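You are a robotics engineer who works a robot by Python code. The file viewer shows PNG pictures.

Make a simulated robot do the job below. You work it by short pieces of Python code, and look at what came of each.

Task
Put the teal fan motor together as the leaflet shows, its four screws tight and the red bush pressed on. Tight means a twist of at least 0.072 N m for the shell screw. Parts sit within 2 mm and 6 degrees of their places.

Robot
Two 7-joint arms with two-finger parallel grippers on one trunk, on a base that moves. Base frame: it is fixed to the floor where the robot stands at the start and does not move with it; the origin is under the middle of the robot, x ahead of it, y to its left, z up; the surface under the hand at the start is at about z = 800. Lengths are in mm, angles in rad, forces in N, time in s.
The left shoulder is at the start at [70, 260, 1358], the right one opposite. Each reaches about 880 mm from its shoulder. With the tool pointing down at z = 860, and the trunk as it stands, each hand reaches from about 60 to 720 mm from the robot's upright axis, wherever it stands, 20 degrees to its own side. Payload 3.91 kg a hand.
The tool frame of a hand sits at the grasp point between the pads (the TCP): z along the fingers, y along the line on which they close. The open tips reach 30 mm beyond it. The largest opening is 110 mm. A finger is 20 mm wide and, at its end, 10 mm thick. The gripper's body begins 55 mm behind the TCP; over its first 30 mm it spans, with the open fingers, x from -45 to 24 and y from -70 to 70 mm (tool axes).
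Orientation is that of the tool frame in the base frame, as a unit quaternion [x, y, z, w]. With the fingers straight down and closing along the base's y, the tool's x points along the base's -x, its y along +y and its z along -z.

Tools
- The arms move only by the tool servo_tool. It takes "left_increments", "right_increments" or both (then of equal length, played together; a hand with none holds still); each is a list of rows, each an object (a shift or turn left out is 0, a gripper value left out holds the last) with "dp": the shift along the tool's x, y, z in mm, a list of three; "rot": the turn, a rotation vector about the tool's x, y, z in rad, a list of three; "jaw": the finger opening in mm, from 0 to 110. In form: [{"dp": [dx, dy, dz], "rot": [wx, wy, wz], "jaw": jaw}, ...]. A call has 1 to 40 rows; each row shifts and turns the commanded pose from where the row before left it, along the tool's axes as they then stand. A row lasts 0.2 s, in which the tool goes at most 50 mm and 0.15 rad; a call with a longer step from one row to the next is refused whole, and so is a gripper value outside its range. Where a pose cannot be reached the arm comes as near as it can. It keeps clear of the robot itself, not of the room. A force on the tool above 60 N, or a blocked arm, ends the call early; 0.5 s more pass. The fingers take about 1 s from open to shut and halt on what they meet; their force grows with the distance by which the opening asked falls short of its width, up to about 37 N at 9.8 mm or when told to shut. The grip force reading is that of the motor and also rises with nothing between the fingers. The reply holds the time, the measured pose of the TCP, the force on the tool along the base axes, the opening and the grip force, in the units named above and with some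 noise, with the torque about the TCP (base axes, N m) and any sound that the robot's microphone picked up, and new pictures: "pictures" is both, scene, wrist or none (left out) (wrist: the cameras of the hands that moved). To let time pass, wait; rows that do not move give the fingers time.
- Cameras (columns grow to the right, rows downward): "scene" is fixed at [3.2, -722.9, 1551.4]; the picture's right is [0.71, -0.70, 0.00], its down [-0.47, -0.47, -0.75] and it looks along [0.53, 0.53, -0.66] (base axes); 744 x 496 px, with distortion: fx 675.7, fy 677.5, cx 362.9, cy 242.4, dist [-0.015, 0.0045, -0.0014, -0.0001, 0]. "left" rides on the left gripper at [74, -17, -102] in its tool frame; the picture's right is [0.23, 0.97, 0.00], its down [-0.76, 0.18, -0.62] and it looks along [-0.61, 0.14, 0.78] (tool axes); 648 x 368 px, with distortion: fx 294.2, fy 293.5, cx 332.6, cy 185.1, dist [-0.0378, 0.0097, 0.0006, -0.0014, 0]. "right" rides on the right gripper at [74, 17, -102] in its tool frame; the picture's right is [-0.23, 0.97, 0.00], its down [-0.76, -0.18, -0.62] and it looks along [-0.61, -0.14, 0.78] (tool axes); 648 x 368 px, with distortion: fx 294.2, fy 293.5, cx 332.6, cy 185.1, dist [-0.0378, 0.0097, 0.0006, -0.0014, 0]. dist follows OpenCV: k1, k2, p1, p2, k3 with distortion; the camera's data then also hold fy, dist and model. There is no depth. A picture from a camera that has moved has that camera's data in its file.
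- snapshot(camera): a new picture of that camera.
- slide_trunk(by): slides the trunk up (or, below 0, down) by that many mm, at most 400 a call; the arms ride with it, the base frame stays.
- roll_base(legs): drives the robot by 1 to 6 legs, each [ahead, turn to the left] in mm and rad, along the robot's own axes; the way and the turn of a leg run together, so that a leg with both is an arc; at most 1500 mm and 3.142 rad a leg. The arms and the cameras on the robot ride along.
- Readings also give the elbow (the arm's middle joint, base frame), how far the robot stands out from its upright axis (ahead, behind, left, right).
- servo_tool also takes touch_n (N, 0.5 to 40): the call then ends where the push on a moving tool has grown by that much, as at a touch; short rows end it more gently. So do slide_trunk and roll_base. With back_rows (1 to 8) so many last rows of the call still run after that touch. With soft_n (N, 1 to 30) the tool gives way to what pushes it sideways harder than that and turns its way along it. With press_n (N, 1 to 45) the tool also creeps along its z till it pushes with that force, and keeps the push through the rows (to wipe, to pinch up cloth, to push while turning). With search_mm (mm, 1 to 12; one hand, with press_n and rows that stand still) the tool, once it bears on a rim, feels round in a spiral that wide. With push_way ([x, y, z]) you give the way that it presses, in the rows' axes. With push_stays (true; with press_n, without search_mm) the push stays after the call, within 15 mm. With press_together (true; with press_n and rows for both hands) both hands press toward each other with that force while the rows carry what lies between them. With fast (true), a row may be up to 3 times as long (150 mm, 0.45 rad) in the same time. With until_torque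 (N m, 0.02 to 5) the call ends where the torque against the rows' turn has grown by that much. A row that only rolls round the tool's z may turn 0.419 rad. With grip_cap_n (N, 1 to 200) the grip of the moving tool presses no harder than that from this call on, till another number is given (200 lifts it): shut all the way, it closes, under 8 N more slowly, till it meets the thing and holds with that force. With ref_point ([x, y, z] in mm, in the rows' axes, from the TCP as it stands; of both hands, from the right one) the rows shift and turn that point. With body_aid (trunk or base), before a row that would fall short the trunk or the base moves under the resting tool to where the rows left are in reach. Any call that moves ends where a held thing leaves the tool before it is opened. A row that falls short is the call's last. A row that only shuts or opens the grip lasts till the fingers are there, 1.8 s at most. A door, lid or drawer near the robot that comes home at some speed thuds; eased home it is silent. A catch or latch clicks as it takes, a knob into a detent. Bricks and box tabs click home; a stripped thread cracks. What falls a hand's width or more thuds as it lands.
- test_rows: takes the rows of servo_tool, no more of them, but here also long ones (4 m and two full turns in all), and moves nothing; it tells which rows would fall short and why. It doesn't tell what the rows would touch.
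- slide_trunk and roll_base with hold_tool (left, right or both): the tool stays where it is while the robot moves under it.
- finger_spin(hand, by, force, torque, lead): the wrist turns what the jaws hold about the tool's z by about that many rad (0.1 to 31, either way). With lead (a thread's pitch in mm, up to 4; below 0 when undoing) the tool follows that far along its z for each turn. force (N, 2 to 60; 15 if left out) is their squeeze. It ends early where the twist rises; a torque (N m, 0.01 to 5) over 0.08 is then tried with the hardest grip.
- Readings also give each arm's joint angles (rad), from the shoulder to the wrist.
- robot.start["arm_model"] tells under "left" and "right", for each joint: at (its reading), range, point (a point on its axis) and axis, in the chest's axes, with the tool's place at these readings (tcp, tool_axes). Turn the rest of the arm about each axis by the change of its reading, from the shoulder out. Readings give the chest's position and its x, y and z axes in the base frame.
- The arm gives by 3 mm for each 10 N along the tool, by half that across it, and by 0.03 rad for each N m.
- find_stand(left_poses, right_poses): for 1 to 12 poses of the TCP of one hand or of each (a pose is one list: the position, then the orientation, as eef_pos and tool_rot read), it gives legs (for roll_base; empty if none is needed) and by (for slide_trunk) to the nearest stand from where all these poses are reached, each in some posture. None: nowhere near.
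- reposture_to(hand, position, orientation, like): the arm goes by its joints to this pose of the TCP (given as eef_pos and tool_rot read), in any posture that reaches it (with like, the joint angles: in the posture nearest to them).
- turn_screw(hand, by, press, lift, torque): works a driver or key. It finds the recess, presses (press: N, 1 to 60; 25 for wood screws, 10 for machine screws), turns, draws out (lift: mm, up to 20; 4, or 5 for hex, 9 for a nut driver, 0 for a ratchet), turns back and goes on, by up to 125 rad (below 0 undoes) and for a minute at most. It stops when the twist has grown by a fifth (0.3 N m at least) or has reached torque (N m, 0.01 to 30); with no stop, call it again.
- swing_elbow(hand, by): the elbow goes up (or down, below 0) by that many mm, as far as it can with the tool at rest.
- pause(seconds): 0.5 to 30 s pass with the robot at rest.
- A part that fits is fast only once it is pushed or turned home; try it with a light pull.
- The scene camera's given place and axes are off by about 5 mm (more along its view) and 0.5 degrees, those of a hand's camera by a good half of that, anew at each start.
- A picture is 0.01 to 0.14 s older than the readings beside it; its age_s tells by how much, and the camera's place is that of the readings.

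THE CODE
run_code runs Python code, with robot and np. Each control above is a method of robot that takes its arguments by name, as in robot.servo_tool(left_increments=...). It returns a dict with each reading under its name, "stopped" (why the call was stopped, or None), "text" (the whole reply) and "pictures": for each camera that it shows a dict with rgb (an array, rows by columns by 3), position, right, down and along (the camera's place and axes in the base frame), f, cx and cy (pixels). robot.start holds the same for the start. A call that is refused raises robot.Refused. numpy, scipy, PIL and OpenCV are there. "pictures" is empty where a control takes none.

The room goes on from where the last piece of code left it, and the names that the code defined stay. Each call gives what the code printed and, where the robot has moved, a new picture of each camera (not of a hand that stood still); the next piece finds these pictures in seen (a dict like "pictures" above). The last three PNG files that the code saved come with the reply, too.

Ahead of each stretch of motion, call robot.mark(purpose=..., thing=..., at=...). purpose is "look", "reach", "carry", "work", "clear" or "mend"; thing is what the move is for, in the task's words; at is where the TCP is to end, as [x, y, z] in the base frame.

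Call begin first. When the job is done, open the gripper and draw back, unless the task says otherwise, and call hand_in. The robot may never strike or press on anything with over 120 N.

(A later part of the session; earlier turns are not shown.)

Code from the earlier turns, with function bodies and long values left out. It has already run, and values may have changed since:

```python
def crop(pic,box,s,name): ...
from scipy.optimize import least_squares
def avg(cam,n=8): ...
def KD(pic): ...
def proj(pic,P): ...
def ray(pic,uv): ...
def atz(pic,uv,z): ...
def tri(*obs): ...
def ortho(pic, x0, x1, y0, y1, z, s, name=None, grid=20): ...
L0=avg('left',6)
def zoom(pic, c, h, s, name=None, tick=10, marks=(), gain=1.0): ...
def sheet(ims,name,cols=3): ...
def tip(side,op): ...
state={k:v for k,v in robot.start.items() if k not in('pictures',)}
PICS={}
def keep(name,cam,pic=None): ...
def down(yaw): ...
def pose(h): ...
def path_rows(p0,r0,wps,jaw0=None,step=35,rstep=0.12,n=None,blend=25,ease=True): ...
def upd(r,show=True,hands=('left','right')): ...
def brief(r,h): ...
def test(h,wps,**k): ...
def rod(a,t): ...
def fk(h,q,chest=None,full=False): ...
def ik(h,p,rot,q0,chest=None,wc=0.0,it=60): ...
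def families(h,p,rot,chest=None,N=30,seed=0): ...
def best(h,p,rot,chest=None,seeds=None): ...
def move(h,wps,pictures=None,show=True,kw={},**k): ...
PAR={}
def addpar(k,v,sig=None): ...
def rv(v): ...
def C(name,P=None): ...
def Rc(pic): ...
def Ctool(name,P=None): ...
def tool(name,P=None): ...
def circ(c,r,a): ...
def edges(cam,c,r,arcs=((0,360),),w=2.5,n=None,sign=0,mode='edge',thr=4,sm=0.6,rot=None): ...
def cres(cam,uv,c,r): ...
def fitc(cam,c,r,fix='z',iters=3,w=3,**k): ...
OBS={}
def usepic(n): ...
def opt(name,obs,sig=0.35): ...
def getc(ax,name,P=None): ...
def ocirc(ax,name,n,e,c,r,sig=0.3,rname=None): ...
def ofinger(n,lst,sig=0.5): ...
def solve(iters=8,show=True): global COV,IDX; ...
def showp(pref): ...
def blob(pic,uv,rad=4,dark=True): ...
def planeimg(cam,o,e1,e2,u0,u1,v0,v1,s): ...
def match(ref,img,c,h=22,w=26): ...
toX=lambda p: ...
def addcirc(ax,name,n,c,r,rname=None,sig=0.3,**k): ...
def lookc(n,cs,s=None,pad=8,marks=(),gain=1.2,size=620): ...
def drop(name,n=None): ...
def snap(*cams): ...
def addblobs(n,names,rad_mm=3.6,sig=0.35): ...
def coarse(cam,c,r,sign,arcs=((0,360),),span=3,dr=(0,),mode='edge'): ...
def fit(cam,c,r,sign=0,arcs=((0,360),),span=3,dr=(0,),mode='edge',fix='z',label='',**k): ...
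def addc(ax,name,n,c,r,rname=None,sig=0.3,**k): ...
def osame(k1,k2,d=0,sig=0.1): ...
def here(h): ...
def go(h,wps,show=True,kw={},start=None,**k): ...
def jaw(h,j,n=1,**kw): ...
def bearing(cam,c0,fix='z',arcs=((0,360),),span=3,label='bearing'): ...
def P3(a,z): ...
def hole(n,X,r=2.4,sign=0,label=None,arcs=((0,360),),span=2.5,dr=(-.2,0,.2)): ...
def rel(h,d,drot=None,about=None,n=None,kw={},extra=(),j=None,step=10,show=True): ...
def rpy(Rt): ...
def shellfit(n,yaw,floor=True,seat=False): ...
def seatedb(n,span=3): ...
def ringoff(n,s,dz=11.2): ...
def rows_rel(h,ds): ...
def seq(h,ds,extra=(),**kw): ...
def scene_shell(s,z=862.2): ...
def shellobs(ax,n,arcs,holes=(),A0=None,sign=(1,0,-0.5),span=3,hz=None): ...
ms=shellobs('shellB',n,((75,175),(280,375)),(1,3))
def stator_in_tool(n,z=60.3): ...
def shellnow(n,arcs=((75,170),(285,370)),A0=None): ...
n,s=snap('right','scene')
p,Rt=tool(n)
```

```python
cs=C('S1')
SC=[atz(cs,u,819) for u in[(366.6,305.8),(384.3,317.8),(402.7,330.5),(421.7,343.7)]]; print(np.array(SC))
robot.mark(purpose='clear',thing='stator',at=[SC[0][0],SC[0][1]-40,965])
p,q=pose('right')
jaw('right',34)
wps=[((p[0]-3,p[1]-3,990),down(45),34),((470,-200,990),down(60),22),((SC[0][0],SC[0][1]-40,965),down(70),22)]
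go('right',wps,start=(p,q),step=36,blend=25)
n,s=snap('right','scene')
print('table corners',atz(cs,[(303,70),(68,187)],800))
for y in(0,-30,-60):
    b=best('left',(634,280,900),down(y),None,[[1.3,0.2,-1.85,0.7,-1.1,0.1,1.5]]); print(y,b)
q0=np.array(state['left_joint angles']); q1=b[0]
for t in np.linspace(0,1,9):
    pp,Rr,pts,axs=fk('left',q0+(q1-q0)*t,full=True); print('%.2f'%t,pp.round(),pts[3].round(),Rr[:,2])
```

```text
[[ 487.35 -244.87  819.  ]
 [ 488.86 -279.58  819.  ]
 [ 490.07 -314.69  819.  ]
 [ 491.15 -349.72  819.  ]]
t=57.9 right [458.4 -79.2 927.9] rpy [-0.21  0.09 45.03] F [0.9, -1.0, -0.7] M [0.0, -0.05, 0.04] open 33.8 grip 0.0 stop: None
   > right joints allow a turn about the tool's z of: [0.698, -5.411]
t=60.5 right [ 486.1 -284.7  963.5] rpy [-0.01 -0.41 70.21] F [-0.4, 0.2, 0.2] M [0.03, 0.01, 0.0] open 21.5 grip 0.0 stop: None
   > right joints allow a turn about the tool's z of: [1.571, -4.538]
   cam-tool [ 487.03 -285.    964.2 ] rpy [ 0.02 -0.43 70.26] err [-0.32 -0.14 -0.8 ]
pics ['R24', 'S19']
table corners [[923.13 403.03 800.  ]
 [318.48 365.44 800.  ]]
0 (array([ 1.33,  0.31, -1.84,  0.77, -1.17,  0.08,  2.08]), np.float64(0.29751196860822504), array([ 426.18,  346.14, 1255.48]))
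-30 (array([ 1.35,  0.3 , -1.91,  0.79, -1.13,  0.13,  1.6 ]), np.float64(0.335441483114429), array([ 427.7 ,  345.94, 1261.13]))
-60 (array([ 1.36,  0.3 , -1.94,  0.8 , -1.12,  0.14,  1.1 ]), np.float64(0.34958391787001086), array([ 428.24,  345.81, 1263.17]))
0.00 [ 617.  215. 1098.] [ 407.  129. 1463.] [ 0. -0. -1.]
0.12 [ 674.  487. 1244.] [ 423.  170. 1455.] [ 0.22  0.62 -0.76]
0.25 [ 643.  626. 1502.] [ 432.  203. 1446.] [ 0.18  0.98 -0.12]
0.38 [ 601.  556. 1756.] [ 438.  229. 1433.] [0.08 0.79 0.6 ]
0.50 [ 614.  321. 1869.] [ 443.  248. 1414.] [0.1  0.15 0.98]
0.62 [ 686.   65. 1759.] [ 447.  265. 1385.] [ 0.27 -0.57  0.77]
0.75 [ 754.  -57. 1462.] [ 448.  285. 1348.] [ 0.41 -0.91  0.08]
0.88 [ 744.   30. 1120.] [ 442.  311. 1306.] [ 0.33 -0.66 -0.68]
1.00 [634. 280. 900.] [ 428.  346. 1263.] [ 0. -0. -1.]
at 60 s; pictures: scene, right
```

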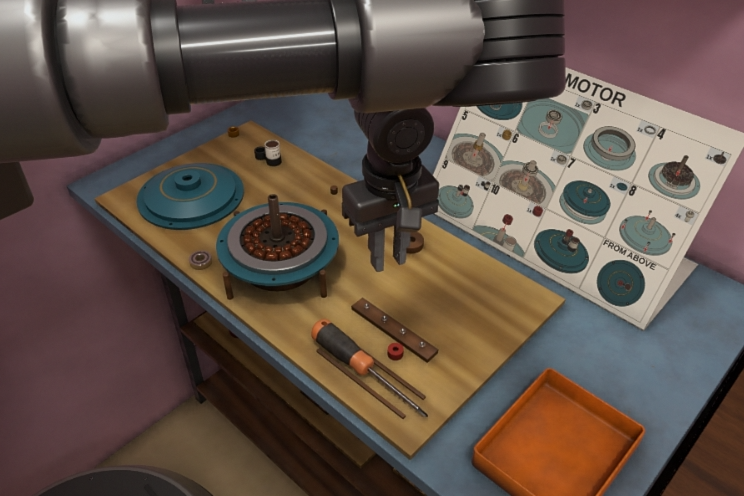

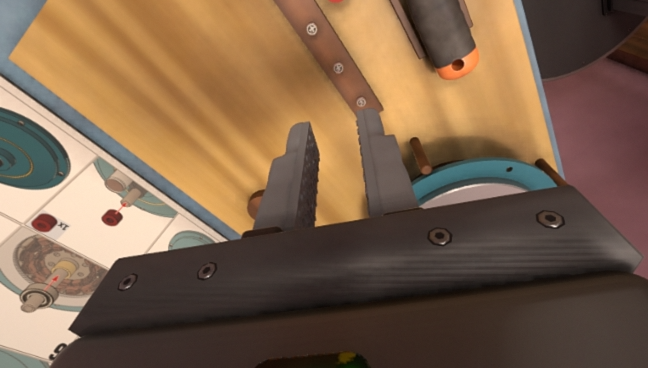

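```python
sheet([zoom(PICS['S19'],(130,400),(130,96),4,gain=2.2,tick=20),zoom(PICS['S2'],(230,100),(170,96),3,gain=2.2,tick=20)],'a.png',1)
sheet([zoom(L0,(450,130),(198,130),3,gain=1.3,tick=20)],'b.png',1)
print(atz(cs,[(100,467),(190,402)],0))
```

```text
[[159.81 376.44   0.  ]
 [432.81 381.72   0.  ]]
at 60 s; pictures: a.png, b.png
```

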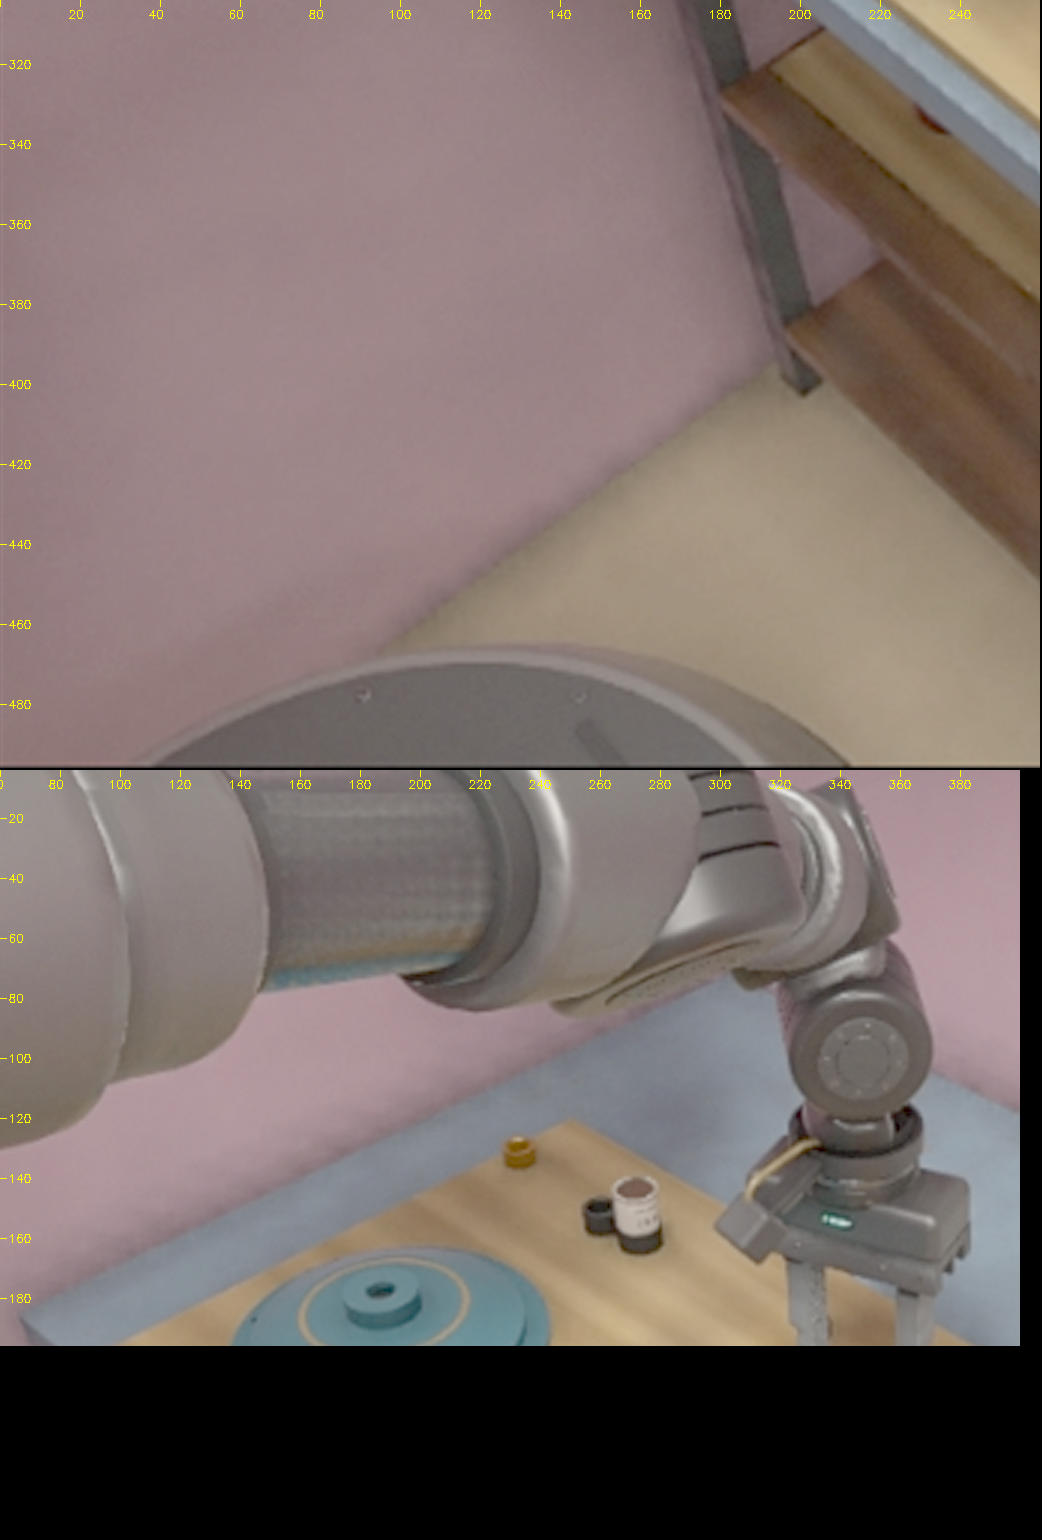

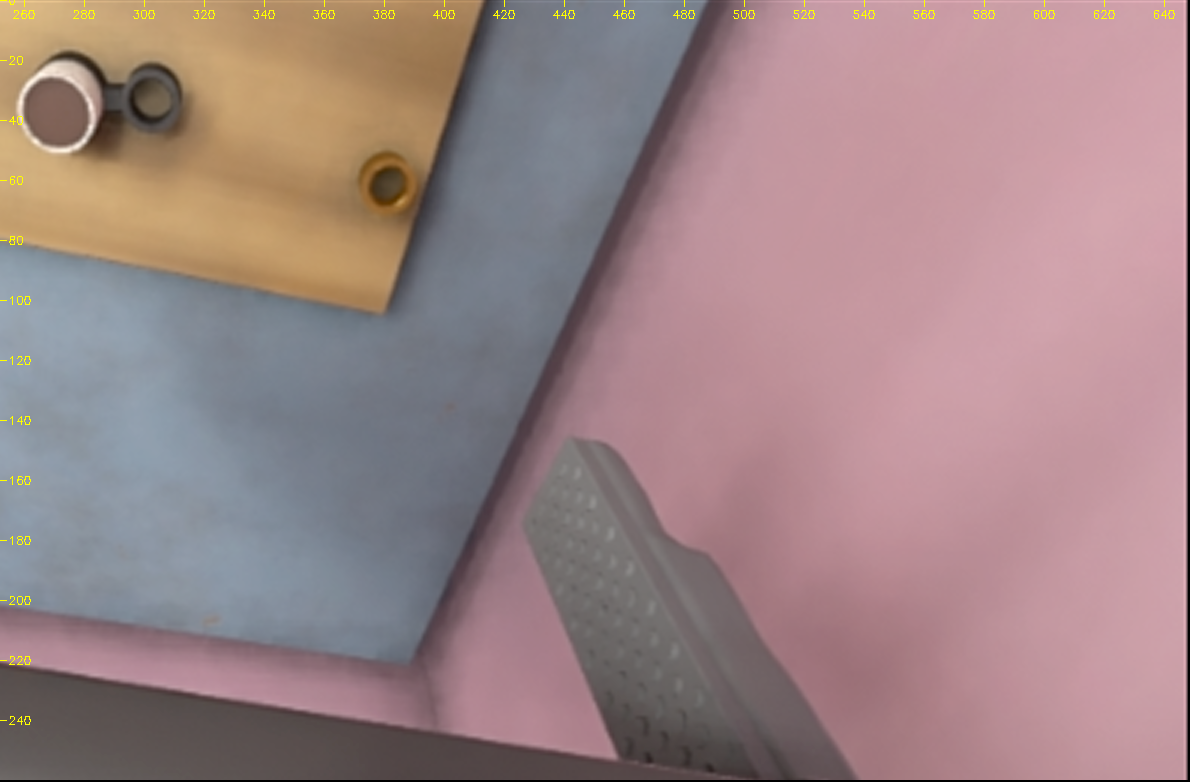

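```python
def trace(h,p,rot,q0,chest=None,step=0.12,N=140):
    p=np.array(p,float); q,err,mg,el=ik(h,p,rot,q0,chest,it=80)
    if err>1: print('  no ik',err); return []
    out=[]
    for sg in(1,-1):
        qq=q.copy(); prev=None; L=[]
        for i in range(N):
            pp,Rr,pts,axs=fk(h,qq,chest,True); J=np.vstack([np.cross(axs,pp-pts).T/300,axs.T]); v=np.linalg.svd(J)[2][-1]
            if prev is None: v=v*np.sign(v[2]+1e-9)*sg
            elif v@prev<0: v=-v
            prev=v; q2,err,mg,el=ik(h,p,rot,qq+step*v,chest,it=12)
            if err>0.5 or mg<=1e-4: break
            qq=q2; L.append((qq,mg,el))
        out=out+L if sg==1 else L[::-1]+out
    return out
def showtr(tr,k=5):
    for q,mg,el in tr[::k]+tr[-1:]: print('   ',q,'m %.2f'%mg,el.round())
for nm,p,y,seed in[('spacer',(634,280,848),0,[0.72,-0.05,0,0.8,0.66,-1.48,-0.64]),('spacer hover',(634,280,900),0,[0.72,-0.05,0,0.8,0.66,-1.48,-0.64]),('cover',(452,172,880),0,[0.3,0,0,1.6,0,-1.9,0]),('cover out',(452,172,880),-30,[1.3,.39,-1.95,1.69,-1.12,-.3,2.3]),('shaft',(459,-78,1000),-30,[1.6,-.23,-1.94,1.43,-1.2,.1,2.7]),('shaft low',(459,-78,915),-30,[1.6,-.23,-1.94,1.43,-1.2,.1,2.7])]:
    print(nm); showtr(trace('left',p,down(y),seed),6)
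```

```text
spacer
    [ 1.39  0.17 -2.54  0.8  -0.64  0.47  2.53] m 0.03 [ 434.  309. 1259.]
    [ 1.28  0.2  -2.11  0.61 -0.97  0.29  2.15] m 0.45 [ 425.  310. 1229.]
    [ 1.19  0.17 -1.67  0.36 -1.16  0.01  1.78] m 0.30 [ 419.  293. 1207.]
    [ 1.13  0.15 -1.2   0.22 -1.19 -0.36  1.48] m 0.19 [ 417.  290. 1202.]
    [ 1.02  0.21 -0.7   0.35 -1.16 -0.81  1.29] m 0.30 [ 401.  319. 1177.]
    [ 0.87  0.19 -0.24  0.54 -1.05 -1.22  1.03] m 0.42 [ 374.  324. 1134.]
    [ 0.73  0.11  0.03  0.77 -0.72 -1.48  0.62] m 0.51 [ 343.  301. 1092.]
    [ 0.66  0.04  0.05  0.89 -0.21 -1.56  0.15] m 0.44 [ 326.  277. 1073.]
    [ 0.67 -0.01 -0.    0.88  0.33 -1.55 -0.32] m 0.39 [ 329.  257. 1075.]
    [ 0.78 -0.09  0.09  0.68  0.87 -1.4  -0.86] m 0.31 [ 357.  229. 1106.]
    [ 0.94 -0.15  0.45  0.46  1.11 -1.07 -1.22] m 0.25 [ 389.  217. 1152.]
    [ 1.08 -0.13  0.93  0.3   1.18 -0.64 -1.44] m 0.26 [ 412.  235. 1190.]
    [ 1.16 -0.07  1.42  0.21  1.19 -0.19 -1.65] m 0.18 [ 419.  264. 1205.]
    [ 1.22 -0.12  1.87  0.47  1.11  0.13 -2.  ] m 0.28 [ 422.  244. 1214.]
    [ 1.33 -0.13  2.31  0.7   0.85  0.37 -2.37] m 0.26 [ 431.  234. 1241.]
    [ 1.38 -0.11  2.52  0.79  0.67  0.46 -2.56] m 0.05 [ 436.  237. 1257.]
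spacer hover
    [ 1.53 -0.16  2.52  0.99  0.68  0.43 -2.63] m 0.04 [ 444.  219. 1311.]
    [ 1.4  -0.23  2.08  0.85  1.04  0.22 -2.3 ] m 0.17 [ 436.  202. 1274.]
    [ 1.27 -0.24  1.61  0.69  1.27 -0.1  -2.01] m 0.16 [ 426.  200. 1238.]
    [ 1.15 -0.22  1.11  0.57  1.39 -0.51 -1.77] m 0.08 [ 417.  203. 1210.]
    [ 1.03 -0.19  0.6   0.54  1.41 -0.96 -1.56] m 0.06 [ 404.  206. 1182.]
    [ 0.91 -0.12  0.12  0.63  1.33 -1.39 -1.31] m 0.13 [ 384.  218. 1144.]
    [ 0.77 -0.03 -0.15  0.85  1.03 -1.67 -0.9 ] m 0.34 [ 354.  246. 1102.]
    [ 0.67  0.02 -0.08  1.05  0.43 -1.73 -0.37] m 0.28 [ 329.  265. 1075.]
    [ 0.66  0.02  0.06  1.08 -0.12 -1.73  0.06] m 0.27 [ 324.  270. 1070.]
    [ 0.7   0.03  0.18  0.99 -0.67 -1.72  0.5 ] m 0.29 [ 336.  279. 1082.]
    [ 0.8   0.1   0.16  0.79 -1.14 -1.62  0.96] m 0.33 [ 360.  302. 1112.]
    [ 0.93  0.2  -0.2   0.59 -1.37 -1.29  1.32] m 0.10 [ 386.  330. 1155.]
    [ 1.06  0.26 -0.69  0.54 -1.41 -0.85  1.54] m 0.06 [ 403.  339. 1190.]
    [ 1.17  0.29 -1.2   0.59 -1.37 -0.41  1.76] m 0.10 [ 414.  342. 1217.]
    [ 1.29  0.31 -1.7   0.73 -1.23 -0.02  2.  ] m 0.24 [ 424.  346. 1246.]
    [ 1.43  0.28 -2.18  0.88 -0.97  0.28  2.3 ] m 0.39 [ 433.  342. 1283.]
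    [ 1.54  0.22 -2.54  1.   -0.66  0.44  2.58] m 0.02 [ 441.  327. 1313.]
cover
    [ 0.28  0.16 -0.64  1.75  0.77 -2.   -0.13] m 0.01 [198. 302. 997.]
    [ 0.18  0.02 -0.33  1.78  0.21 -1.95  0.13] m 0.05 [167. 258. 985.]
    [ 0.16 -0.17  0.02  1.77 -0.46 -1.97  0.44] m 0.04 [159. 196. 988.]
    [ 0.18 -0.26  0.17  1.75 -0.75 -2.    0.57] m 0.01 [166. 169. 996.]
cover out
    [ 1.61  0.15 -2.56  1.76 -0.59 -0.12  2.57] m 0.01 [ 446.  302. 1342.]
    [ 1.4   0.35 -2.1   1.72 -1.   -0.24  2.39] m 0.46 [ 425.  367. 1274.]
    [ 1.07  0.44 -1.53  1.65 -1.43 -0.46  2.22] m 0.04 [ 383.  392. 1183.]
    [ 1.07  0.44 -1.53  1.65 -1.43 -0.46  2.22] m 0.04 [ 383.  392. 1183.]
shaft
    [ 1.86 -0.39 -2.38  1.49 -0.66  0.33  2.97] m 0.01 [ 403.   96. 1426.]
    [ 1.64 -0.26 -2.02  1.4  -1.12  0.14  2.73] m 0.14 [ 428.  136. 1362.]
    [ 1.43 -0.21 -1.69  1.31 -1.45 -0.11  2.57] m 0.01 [ 429.  151. 1297.]
shaft low
    [ 1.6  -0.4  -2.4   1.31 -0.75  0.22  2.83] m 0.01 [ 411.   95. 1339.]
    [ 1.36 -0.26 -1.94  1.19 -1.21 -0.07  2.51] m 0.14 [ 417.  136. 1267.]
    [ 1.18 -0.22 -1.58  1.08 -1.46 -0.37  2.34] m 0.01 [ 403.  146. 1213.]
at 60 s; pictures: none, as the robot has not moved
```

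```python
for cz in(1420,1358,1280,1200):
    for z in(880,1020):
        b=best('right',(452,172,z),down(90),(0,0,cz),[[1.3,-0.3,-1.85,1.0,-1.2,-0.1,1.5]]); print(cz,z,None if b is None else (b[0],round(b[1],2),b[2].round()))
p,q=pose('right')
rows=path_rows(p,q,[((452,172,1000),down(90)),((452,172,880),down(90))],step=45); print(robot.test_rows(right_increments=rows)['text'])
print(robot.find_stand(right_poses=[[452,172,880]+down(90).as_quat().tolist(),[459,-78,1020]+down(90).as_quat().tolist()])['text'])
def sim(h,q0,q1,chest=None,k=8,show=True):
    out=[]
    for t in np.linspace(0,1,k+1):
        pp,Rr,pts,axs=fk(h,np.array(q0)+(np.array(q1)-np.array(q0))*t,chest,full=True); out.append((pp,pts[3],Rr[:,2],pts[5]))
        if show: print('   %.2f'%t,pp.round(),'elbow',pts[3].round(),'z',Rr[:,2],'wrist',pts[5].round())
    return out
print('A->B'); sim('left',state['left_joint angles'],[0.77,-0.03,-0.15,0.85,1.03,-1.67,-0.9])
print('spacer A -> mid B'); qb=ik('left',np.array([650,120,930.]),down(-10),[0.75,-0.25,0,0.85,0.2,-1.7,-0.2])[0]; print(qb)
qa=[1.4,-0.23,2.08,0.85,1.04,0.22,-2.3]; sim('left',qa,qb)
qc=best('left',(500,-40,1010),down(-30),None,[[1.6,-.23,-1.94,1.43,-1.2,.1,2.7]])[0]; print('B->C',qc); sim('left',qb,qc);
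```

```text
1420 880 None
1420 1020 None
1358 880 None
1358 1020 None
1280 880 None
1280 1020 None
1200 880 None
1200 1020 None
right hand would fall short: row 11, 12, 13, 14 (row 11: joint 2, 5 at its end (1 is at the shoulder); short by 14.0 mm and 0.017 rad; no clear posture reaches the last pose from here; it does with the tool turned by [0.262, 0.0, 0.0] rad about the base axes; with body_aid the robot looks for a place from which the rows are in reach)
legs: [[0.0, 0.262]]
by: -100.0
A->B
   0.00 [ 617.  215. 1098.] elbow [ 407.  129. 1463.] z [ 0. -0. -1.] wrist [ 617.  214. 1288.]
   0.12 [ 671.  319. 1096.] elbow [ 426.  152. 1421.] z [ 0.23  0.12 -0.97] wrist [ 628.  296. 1280.]
   0.25 [ 709.  404. 1114.] elbow [ 437.  173. 1377.] z [ 0.41  0.24 -0.88] wrist [ 631.  358. 1281.]
   0.38 [ 740.  452. 1138.] elbow [ 442.  191. 1332.] z [ 0.56  0.3  -0.77] wrist [ 634.  394. 1285.]
   0.50 [ 764.  456. 1150.] elbow [ 439.  206. 1286.] z [ 0.65  0.27 -0.71] wrist [ 641.  405. 1285.]
   0.62 [ 777.  424. 1131.] elbow [ 429.  218. 1240.] z [ 0.66  0.17 -0.73] wrist [ 651.  392. 1270.]
   0.75 [ 765.  372. 1076.] elbow [ 412.  228. 1193.] z [ 0.56  0.05 -0.82] wrist [ 658.  361. 1233.]
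   0.88 [719. 317. 992.] elbow [ 387.  237. 1146.] z [ 0.33 -0.01 -0.94] wrist [ 656.  320. 1172.]
   1.00 [633. 276. 899.] elbow [ 354.  245. 1101.] z [-0.01 -0.   -1.  ] wrist [ 634.  277. 1089.]
spacer A -> mid B
[ 0.77 -0.17 -0.23  0.94  0.23 -1.72 -0.12]
   0.00 [633. 279. 899.] elbow [ 436.  201. 1273.] z [-0.  0. -1.] wrist [ 633.  279. 1089.]
   0.12 [677. 358. 910.] elbow [ 431.  206. 1252.] z [ 0.21  0.15 -0.97] wrist [ 636.  329. 1094.]
   0.25 [723. 406. 944.] elbow [ 426.  210. 1232.] z [ 0.42  0.23 -0.88] wrist [ 643.  362. 1111.]
   0.38 [765. 413. 986.] elbow [ 419.  211. 1212.] z [ 0.59  0.21 -0.78] wrist [ 654.  372. 1134.]
   0.50 [ 795.  378. 1018.] elbow [ 410.  209. 1192.] z [ 0.68  0.1  -0.73] wrist [ 667.  359. 1157.]
   0.62 [ 802.  313. 1027.] elbow [ 399.  206. 1171.] z [ 0.65 -0.05 -0.75] wrist [ 678.  323. 1171.]
   0.75 [ 780.  236. 1011.] elbow [ 385.  201. 1150.] z [ 0.51 -0.16 -0.84] wrist [ 683.  267. 1171.]
   0.88 [727. 167. 974.] elbow [ 368.  195. 1127.] z [ 0.27 -0.15 -0.95] wrist [ 675.  197. 1154.]
   1.00 [650. 120. 930.] elbow [ 349.  189. 1105.] z [ 0. -0. -1.] wrist [ 650.  120. 1120.]
B->C [ 1.62 -0.16 -1.96  1.36 -1.19  0.13  2.58]
   0.00 [650. 120. 930.] elbow [ 349.  189. 1105.] z [ 0. -0. -1.] wrist [ 650.  120. 1120.]
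   0.12 [ 726.   63. 1018.] elbow [ 371.  183. 1135.] z [ 0.41  0.06 -0.91] wrist [ 648.   52. 1191.]
   0.25 [ 758.  -23. 1107.] elbow [ 390.  178. 1166.] z [ 0.71 -0.06 -0.71] wrist [ 624.  -12. 1241.]
   0.38 [ 741. -120. 1168.] elbow [ 405.  174. 1197.] z [ 0.8  -0.3  -0.52] wrist [ 589.  -64. 1267.]
   0.50 [ 687. -201. 1185.] elbow [ 417.  171. 1229.] z [ 0.71 -0.53 -0.45] wrist [ 551.  -99. 1271.]
   0.62 [ 618. -240. 1154.] elbow [ 426.  170. 1261.] z [ 0.52 -0.66 -0.54] wrist [ 520. -115. 1258.]
   0.75 [ 557. -224. 1095.] elbow [ 433.  169. 1293.] z [ 0.3  -0.61 -0.74] wrist [ 500. -109. 1235.]
   0.88 [ 518. -152. 1038.] elbow [ 437.  170. 1326.] z [ 0.13 -0.36 -0.92] wrist [ 494.  -83. 1213.]
   1.00 [ 500.  -40. 1010.] elbow [ 438.  173. 1359.] z [-0.  0. -1.] wrist [ 500.  -40. 1200.]
at 60 s; pictures: scene
```

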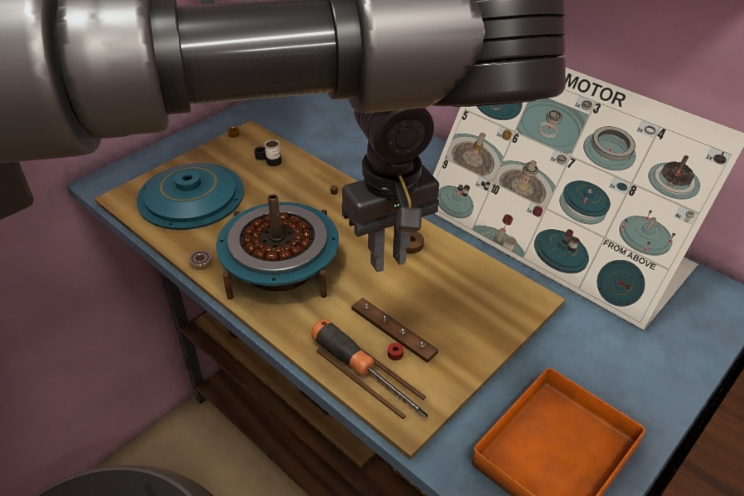

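```python
X=PAR['x:spacertop']; print(X)
wps=[((X[0],X[1]-1,900),down(0),40)]
r=test('left',wps)
if 'fall short' not in r['text']:
    robot.mark(purpose='reach',thing='brass spacer',at=[X[0],X[1],900])
    go('left',wps,start=pose('left'),step=32)
    print(state['left_joint angles'],state['left_elbow'],state['stands out'])
    n,s=snap('left','scene')
```

```text
[633.47 279.62 822.89]
8 every row is in reach
t=62.7 left [630.5 278.2 900.8] rpy [-0.    0.11 -0.11] F [0.7, -0.4, 0.4] M [-0.02, 0.01, -0.02] open 39.9 grip 0.0 stop: None
   > left joints allow a turn about the tool's z of: [1.222, -5.585]
   cam-tool [631.42 279.05 898.92] rpy [ 0.03  0.19 -0.01] err [-2.05  0.43 -1.08]
[1.431, -0.215, 2.213, 0.892, 0.942, 0.288, -2.388] [441.5, 204.0, 1286.4] [687.0, 284.0, 355.0, 546.0]
pics ['L1', 'S20']
at 63 s; pictures: scene, left
```

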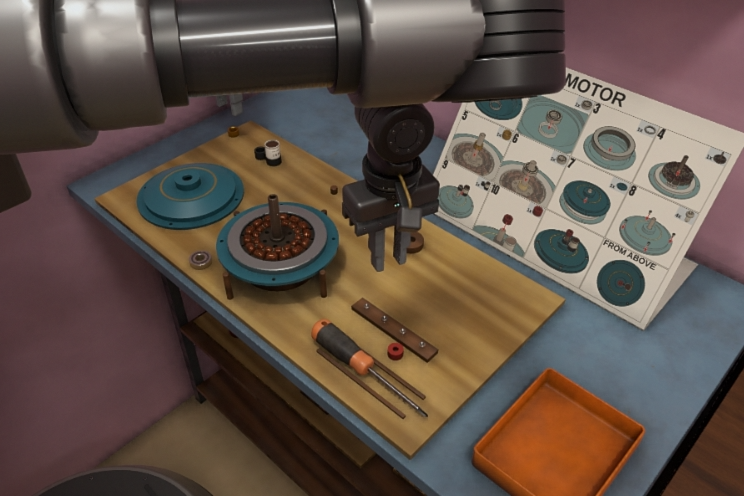

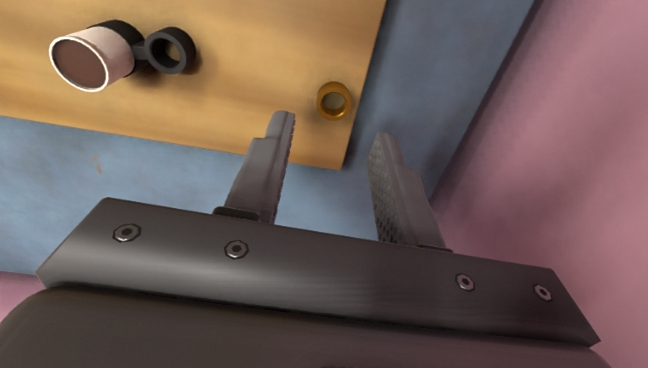

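```python
sheet([zoom(PICS[n],(334,100),30,10,gain=1.4),zoom(PICS[n],(125,55),(80,45),7,gain=1.5),zoom(PICS[n],(288,128),30,10,gain=1.4),zoom(PICS[n],(365,152),(40,30),10,gain=1.4)],'a.png',2)
```

```text
at 63 s; pictures: none, as the robot has not moved
```

View /workdir/runs/start0/a.png

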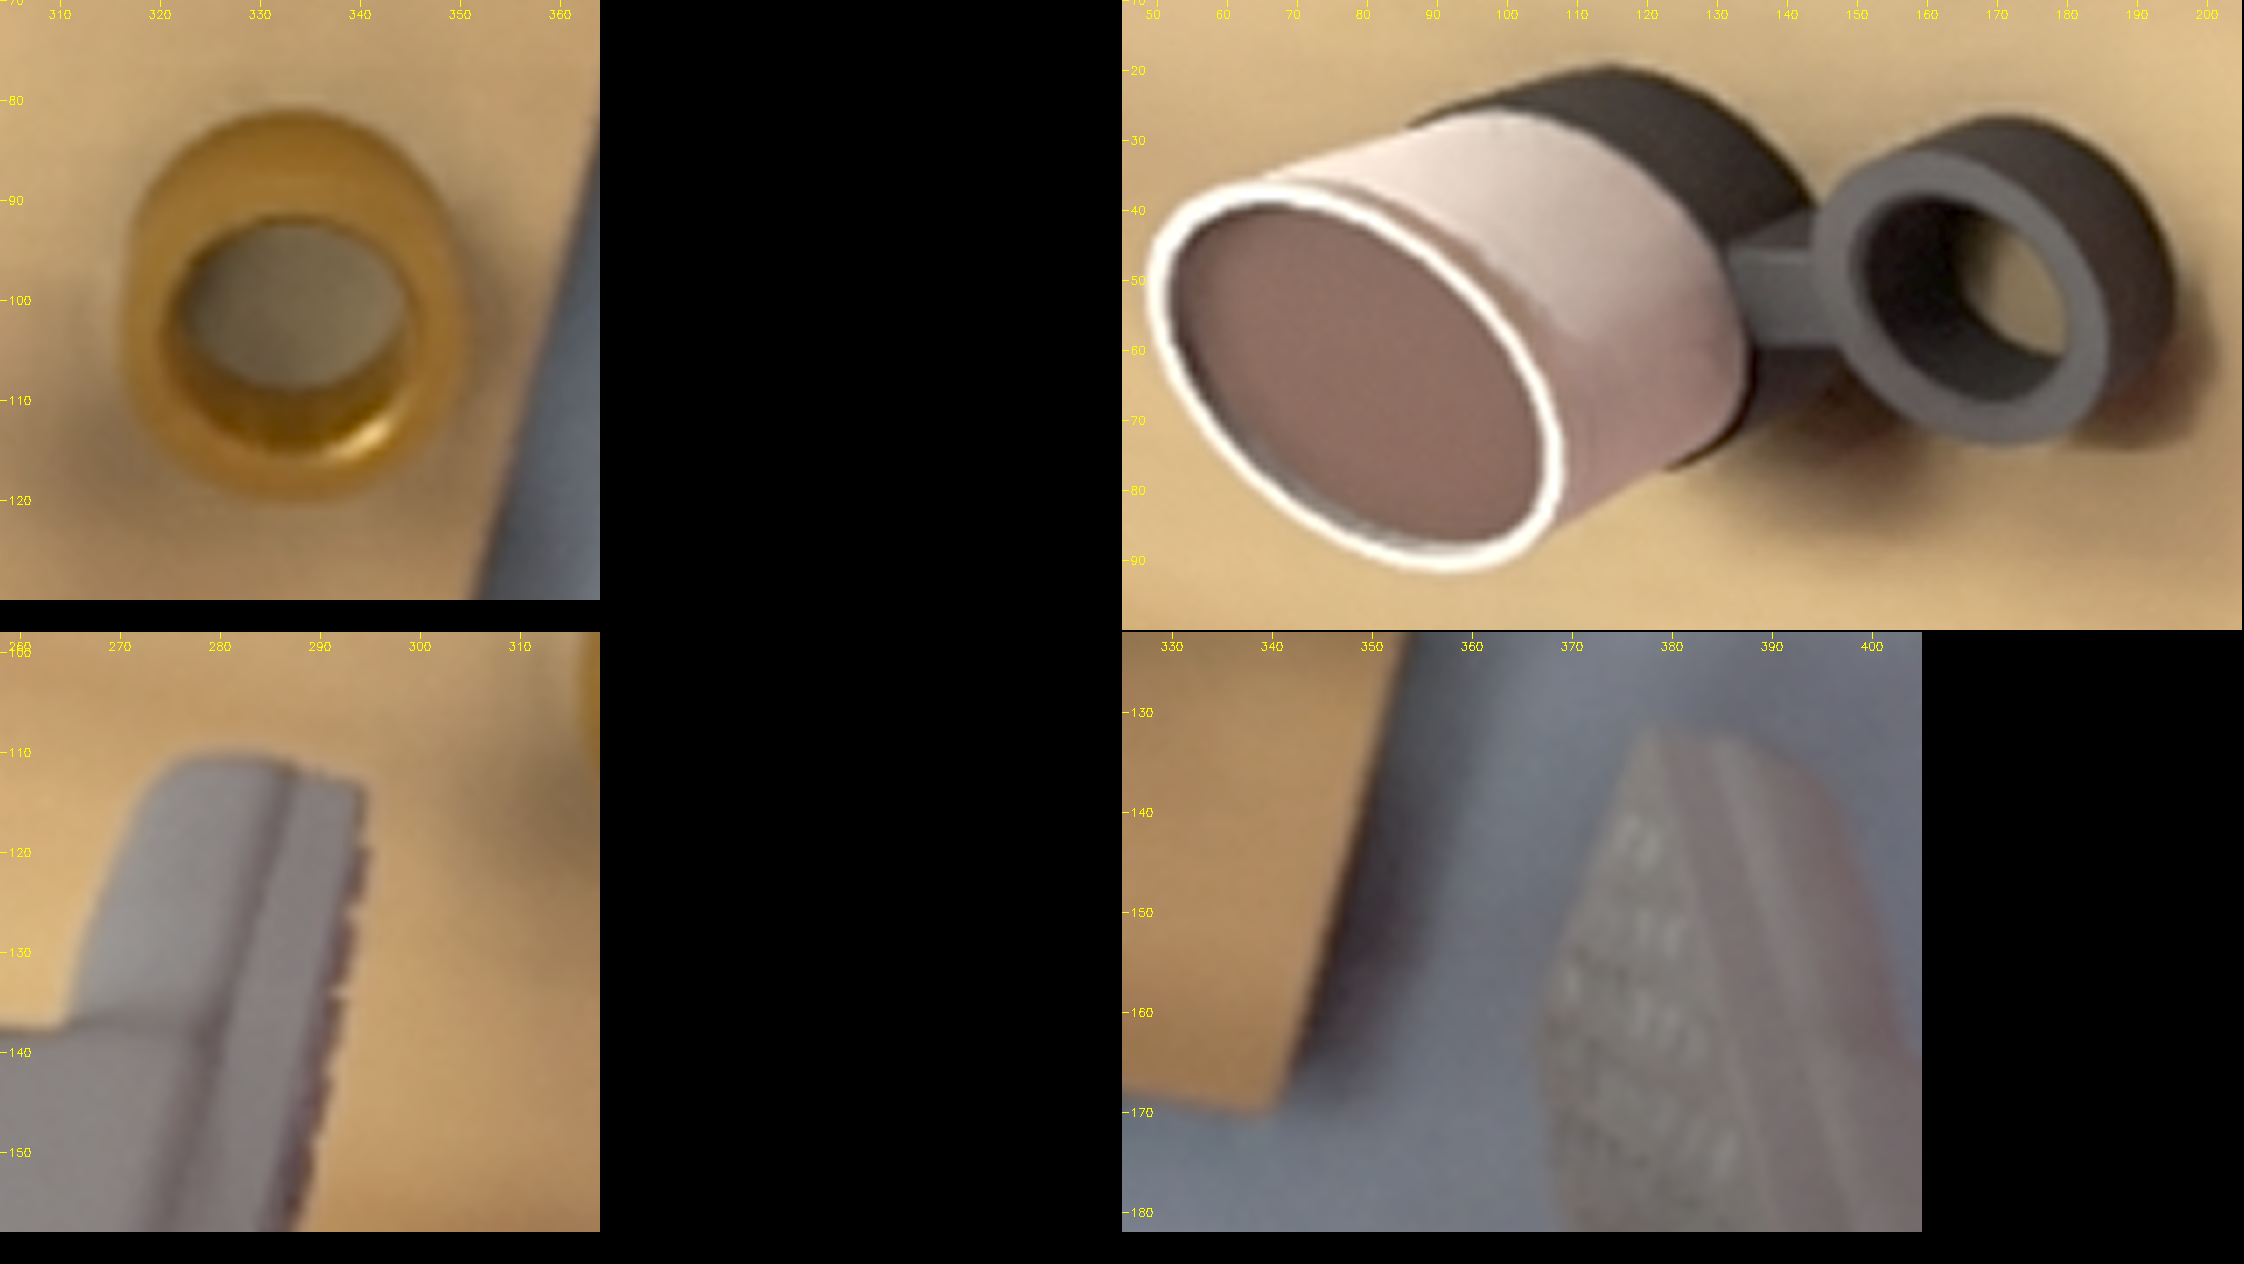

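```python
opt('cornerL',{n:(339.8,170.6)},0.6)
ofinger(n,[(1,-1,(294.7,112.8)),(1,1,(377,131.4)),(-1,1,(366,161.5))])
drop('captop'); drop('cliptop'); drop('spacertop')
Xc=PAR['x:captop']; Xk=PAR['x:cliptop']; Xs=PAR['x:spacertop']; ims=[]
for k in('L0',n,'R1','S1'):
    e=addc('cap','captop',k,Xc,14.2,sign=1,mode='ridge',span=3,dr=(-.5,0,.5),thr=2)
for k in('L0',n):
    e=addc('clip','cliptop',k,Xk,8,sign=1,span=3,dr=(-.5,0,.5),thr=2,arcs=((-130,100),) if k==n else((0,360),))
    ims.append(lookc(k,[(Xk,14)],marks=[e],size=450))
opt('cliptop',{'S0':(259.8,149.3)},0.5); OBS['clipS','S0']=(lambda P:(proj(C('S0',P),np.r_[P['a:clip'],P['z:cliptop']])-[259.8,149.3])/0.5,['c:scene','a:clip','z:cliptop']); drop('cliptop','S0')
for k in('L0',n):
    e=addc('sp','spout',k,Xs,10.8,sign=(0,0,1.),span=3,dr=(-.5,0,.5),thr=2,arcs=((-100,100),))
    e2_=addc('sp','spin',k,Xs,8,sign=(1,0,-1.),span=3,dr=(-.5,0,.5),thr=2,arcs=((130,230),))
    e3_=addc('sp','splow',k,P3(Xs,811),10.8,rname='spout',sign=(0,0,1.),span=3,dr=(-.5,0,.5),thr=2,arcs=((110,250),)) if k==n else e
    ims.append(lookc(k,[(Xs,16)],marks=[e,e2_,e3_],size=450))
osame('z:spout','z:spin',0,0.3)
OBS['spS','S0']=(lambda P:(proj(C('S0',P),np.r_[P['a:sp'],P['z:spout']])-[232.8,129])/0.5,['c:scene','a:sp','z:spout'])
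solve(); showp(('c:','m:l','p:L','a:cap','a:clip','a:sp','z:cap','z:cl','z:sp','r:cap','r:cl','r:sp','x:corner')); p,Rt=tool(n); print(p,rpy(Rt))
sheet(ims,'a.png',2)
```

```text
captop L0 [629.96 147.71 852.03] r 12.90 rms 0.13 n 51
captop L1 [628.09 149.56 852.03] r 12.66 rms 0.19 n 108
captop R1 [629.69 148.63 852.03] r 12.97 rms 0.09 n 61
captop S1 [629.45 147.8  852.03] r 12.97 rms 0.10 n 23
cliptop L0 [623.41 179.28 826.93] r 8.53 rms 0.14 n 28
cliptop L1 [621.08 180.74 826.93] r 8.47 rms 0.38 n 39
spout L0 [631.29 276.89 822.89] r 10.82 rms 0.15 n 18
spin L0 [632.25 279.46 822.89] r 6.38 rms 0.06 n 7
spout L1 [632.2  279.57 822.89] r 10.87 rms 0.18 n 35
spin L1 [632.04 279.66 822.89] r 8.24 rms 0.09 n 15
splow L1 [632.41 279.84 811.  ] r 11.37 rms 0.12 n 25
cost 342.0 it 6
large: [(('cornerL', 'L0'), 2.1), (('spout', 'L0'), 1.8), (('spin', 'L0'), 3.4), (('spS', 'S0'), 1.9)]
c:scene [ 4.53  3.79  1.58 -0.05  0.14 -0.05] +- [1.78 1.85 1.77 0.09 0.09 0.07]
c:left [-1.71 -0.71  0.85 -0.16 -0.14  0.21] +- [1.1  1.1  1.17 0.18 0.16 0.12]
c:right [-2.07  2.04  1.19  0.12  0.11  0.03] +- [0.4  0.52 0.74 0.09 0.07 0.07]
m:left [-1.78 -0.11  0.41 -0.25 -0.14 -0.05] +- [0.61 0.58 0.76 0.22 0.2  0.11]
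x:cornerL [688.84 296.09 812.67] +- [1.56 1.29 2.19]
p:L0 [-0.75  0.94  1.15  0.09  0.06 -0.02] +- [0.73 0.72 0.72 0.08 0.08 0.07]
x:cornerR [ 716.4  -438.77  808.55] +- [1.64 0.88 1.87]
p:L1 [ 0.77 -1.09 -1.25 -0.1  -0.05  0.04] +- [0.71 0.71 0.7  0.08 0.08 0.07]
a:cap [629.02 147.48] +- [0.66 0.73]
z:captop [852.55] +- [0.97]
r:captop [12.72] +- [0.05]
a:clip [621.63 178.97] +- [0.69 0.79]
z:cliptop [828.67] +- [1.09]
r:cliptop [8.34] +- [0.06]
a:sp [630.1  276.25] +- [0.88 1.02]
z:spout [829.] +- [1.52]
r:spout [10.58] +- [0.11]
z:spin [829.07] +- [1.54]
r:spin [7.77] +- [0.14]
z:splow [817.91] +- [1.74]
[632.32 276.46 898.38] [-0.1   0.12  0.07]
at 63 s; pictures: a.png
```

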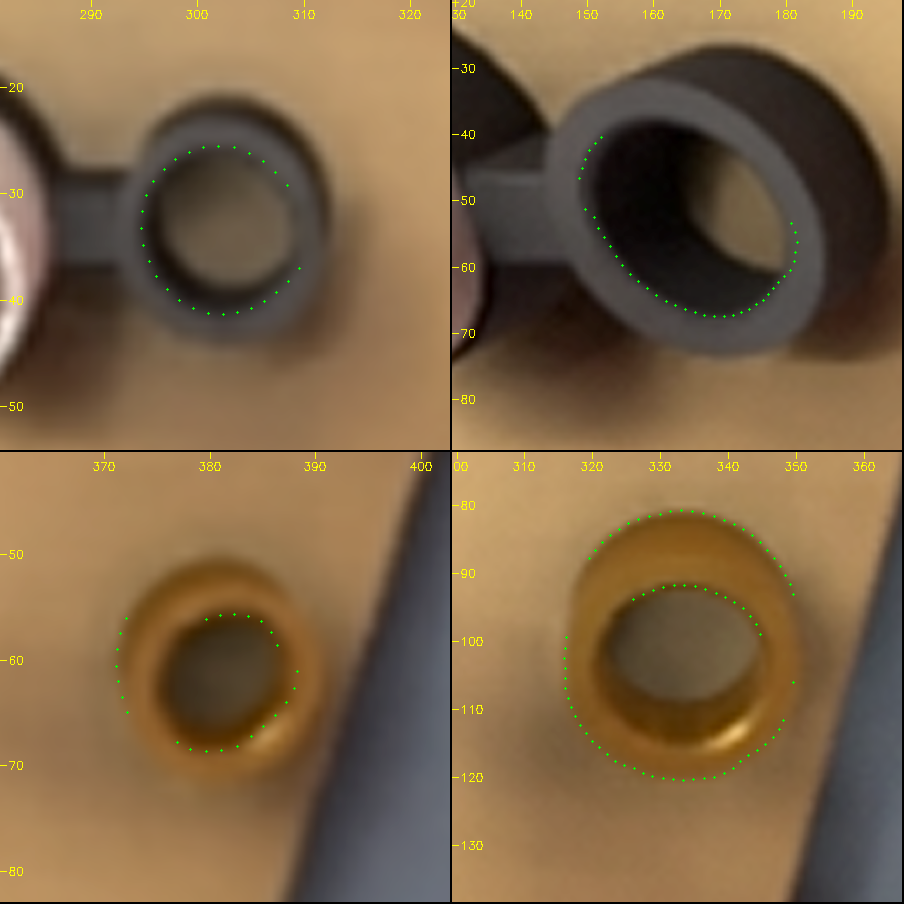

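```python
drop('spout','L0'); drop('spin','L0')
OBS['spL','L0']=(lambda P:(proj(C('L0',P),np.r_[P['a:sp'],P['z:spout']])-[381.4,62.2])/0.5,['c:left','p:L0','a:sp','z:spout'])
OBS['board','a']=(lambda P:np.r_[P['z:splow'][0]-0.5-P['x:cornerL'][2],P['x:cornerL'][2]-P['x:cornerR'][2],P['x:cornerR'][2]+10-P['z:b2ntop'][0]]/0.7,['z:splow','x:cornerL','x:cornerR','z:b2ntop'])
solve(); showp(('c:','m:l','p:L','a:cap','a:clip','a:sp','z:cap','z:cl','z:sp','r:cap','r:cl','r:sp','x:corner','z:b2n','z:rimout')); p,Rt=tool(n); print(p,rpy(Rt))
```

```text
cost 219.9 it 3
large: []
c:scene [ 4.34  3.05  1.76 -0.    0.12 -0.03] +- [1.77 1.79 1.75 0.09 0.09 0.07]
c:left [-0.09 -0.3   0.35 -0.12 -0.08  0.16] +- [1.09 1.1  1.15 0.18 0.16 0.12]
c:right [-2.16  1.93  1.24  0.13  0.13  0.03] +- [0.4  0.52 0.74 0.09 0.07 0.07]
m:left [-1.65  0.04  0.4  -0.22 -0.08 -0.05] +- [0.61 0.58 0.76 0.23 0.2  0.11]
x:cornerL [690.82 298.99 810.84] +- [1.13 1.11 1.18]
p:L0 [-0.24  0.12 -0.72 -0.    0.05  0.05] +- [0.73 0.72 0.74 0.08 0.08 0.08]
x:cornerR [ 714.58 -438.65  810.9 ] +- [1.14 0.86 1.07]
z:b2ntop [821.4] +- [0.93]
z:rimout [861.71] +- [0.83]
p:L1 [ 0.24 -0.13  0.68 -0.   -0.04 -0.03] +- [0.71 0.71 0.73 0.08 0.08 0.08]
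a:cap [629.32 147.73] +- [0.64 0.7 ]
z:captop [851.93] +- [0.93]
r:captop [12.88] +- [0.05]
a:clip [622.45 179.21] +- [0.69 0.76]
z:cliptop [826.09] +- [1.06]
r:cliptop [8.54] +- [0.06]
a:sp [632.97 279.77] +- [0.84 0.97]
z:spout [823.06] +- [1.29]
r:spout [11.16] +- [0.13]
z:spin [823.07] +- [1.32]
r:spin [8.27] +- [0.14]
z:splow [811.28] +- [1.28]
[631.6  278.93 900.97] [ 0.03  0.12 -0.04]
at 63 s; pictures: none, as the robot has not moved
```

```python
robot.mark(purpose='reach',thing='brass spacer',at=[633,279.8,845])
rel('left',np.array([633,279.8,845.5])-p,step=20,j=36)
print(state['left_joint angles'],state['left_elbow'],state['stands out'],state['chest position'])
n=snap('left'); p,Rt=tool(n); print(p,rpy(Rt))
def spacer(cam,c0,span=3,fix='z',arcs=((130,230),),o=0):
    c1,r1,e1=fit(cam,c0,8.27,sign=(1,0,-1.),span=span,thr=2,arcs=((125+o,235+o),),fix='zr',label='spacer bore')
    c2,r2,e2=fit(cam,c0,11.16,sign=(0,0,1.),span=span,thr=2,arcs=((-60+o,60+o),),fix='zr',label='spacer out')
    return (c1+c2)/2,np.vstack([e1,e2])
c1,e=spacer(C(n),np.array([633,279.8,823])); print('in tool',Rt.T@(c1-p))
sheet([lookc(n,[(c1,25)],marks=[e],size=800,gain=1.4)],'a.png',1)
```

```text
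t=64.1 left [634.6 277.9 843.3] rpy [-0.    0.23 -0.11] F [-0.2, 0.0, 0.3] M [-0.02, -0.04, 0.03] open 36.0 grip 0.1 stop: None
   > left joints allow a turn about the tool's z of: [1.222, -5.585]
   moved [  4.1  -0.3 -57.5]
[1.292, -0.12, 2.267, 0.628, 0.876, 0.37, -2.314] [426.9, 239.8, 1236.3] [688.0, 284.0, 362.0, 546.0] [1.0, -0.1, 1357.7]
pics ['L2']
[632.88 279.55 845.24] [0.09 0.25 0.1 ]
spacer bore [633.4  281.12 823.  ] r 8.27 rms 0.15 n 19
spacer out [629.62 280.31 823.  ] r 11.16 rms 0.48 n 22
in tool [ 1.27  1.13 22.25]
at 64 s; pictures: scene, left, a.png
```

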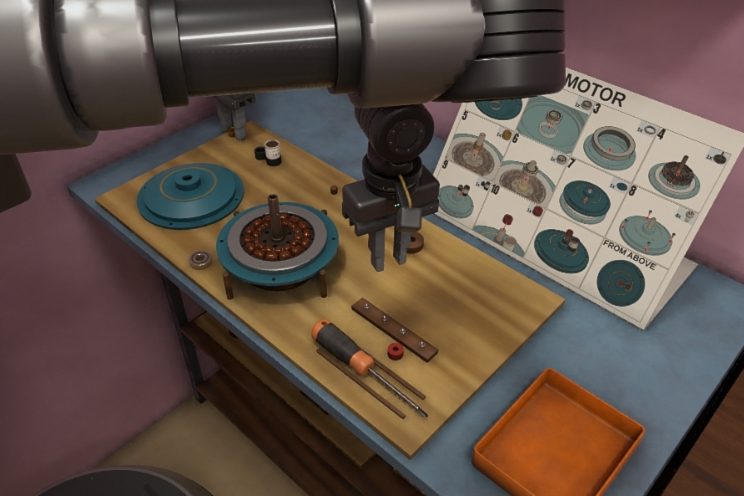

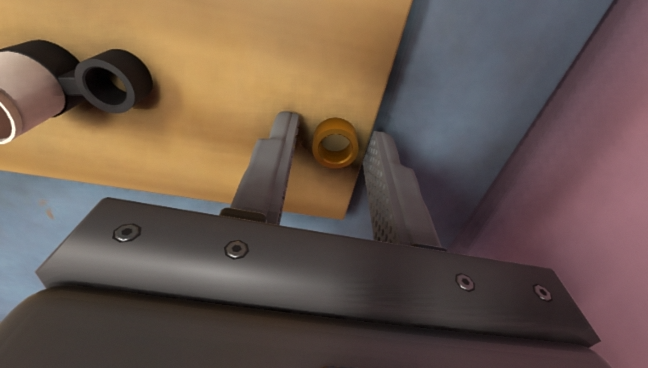

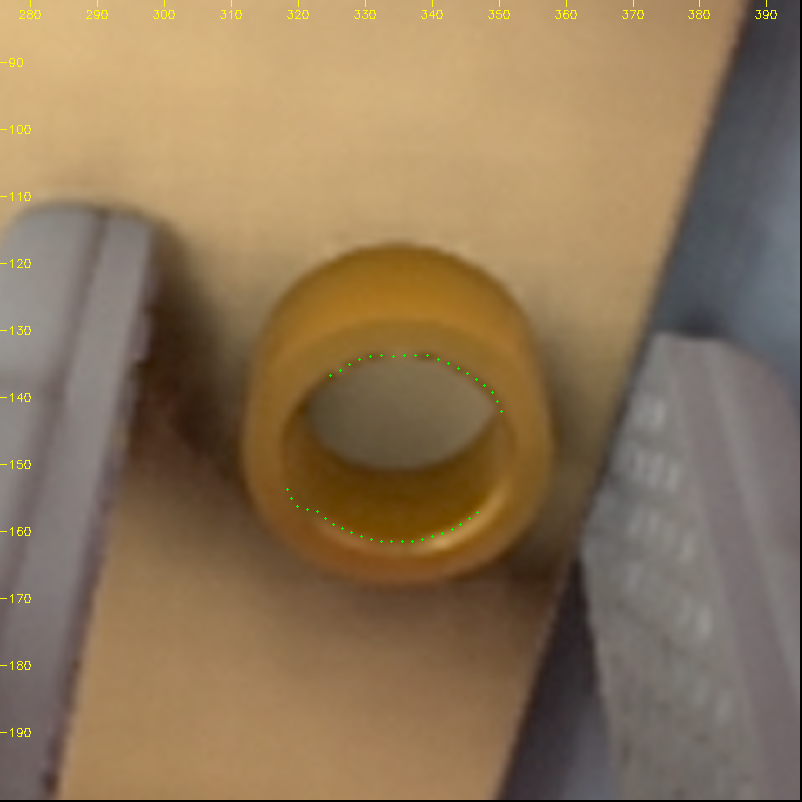

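```python
jaw('left',0)
n=snap('left')
for P_ in[(650,200,900),(660,180,900),(665,150,900),(650,120,900),(660,100,900),(620,60,900),(600,20,915)]:
    tr=trace('left',P_,down(-10),[0.75,-0.15,0,0.8,0.0,-1.6,0])
    if not tr: continue
    Q=np.array([t[0] for t in tr]); E=np.array([t[2] for t in tr]); M=np.array([t[1] for t in tr]); mid=np.abs(Q[:,2])<2.0
    print(P_,'q3 %.2f..%.2f'%(Q[:,2].min(),Q[:,2].max()),'min margin %.2f'%M[mid].min(),'elbow y %.0f..%.0f z %.0f..%.0f'%(E[:,1].min(),E[:,1].max(),E[:,2].min(),E[:,2].max()),'q4 min %.2f'%Q[:,3].min())
test('left',[((634,275,890),down(0)),((660,190,903),down(-10))])
```

```text
t=64.8 left [633.1 278.6 846.1] rpy [-0.    0.23 -0.11] F [-0.8, 0.0, 0.9] M [0.04, 0.03, -0.04] open 21.0 grip 37.4 stop: None
   > left joints allow a turn about the tool's z of: [1.222, -5.585]
pics ['L3']
(650, 200, 900) q3 -2.55..2.50 min margin 0.13 elbow y 173..279 z 1092..1299 q4 min 0.17
(660, 180, 900) q3 -0.70..0.60 min margin 0.06 elbow y 169..261 z 1106..1237 q4 min 0.09
(665, 150, 900) q3 -0.54..0.38 min margin 0.03 elbow y 159..239 z 1119..1237 q4 min 0.06
(650, 120, 900) q3 -0.71..0.52 min margin 0.05 elbow y 137..227 z 1108..1237 q4 min 0.09
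(660, 100, 900) q3 -0.48..0.27 min margin 0.03 elbow y 136..207 z 1128..1235 q4 min 0.06
(620, 60, 900) q3 -1.18..-0.14 min margin 0.00 elbow y 109..197 z 1094..1243 q4 min 0.09
(600, 20, 915) q3 -2.51..-0.17 min margin 0.02 elbow y 106..174 z 1091..1310 q4 min 0.37
6 every row is in reach
at 65 s; pictures: scene, left
```

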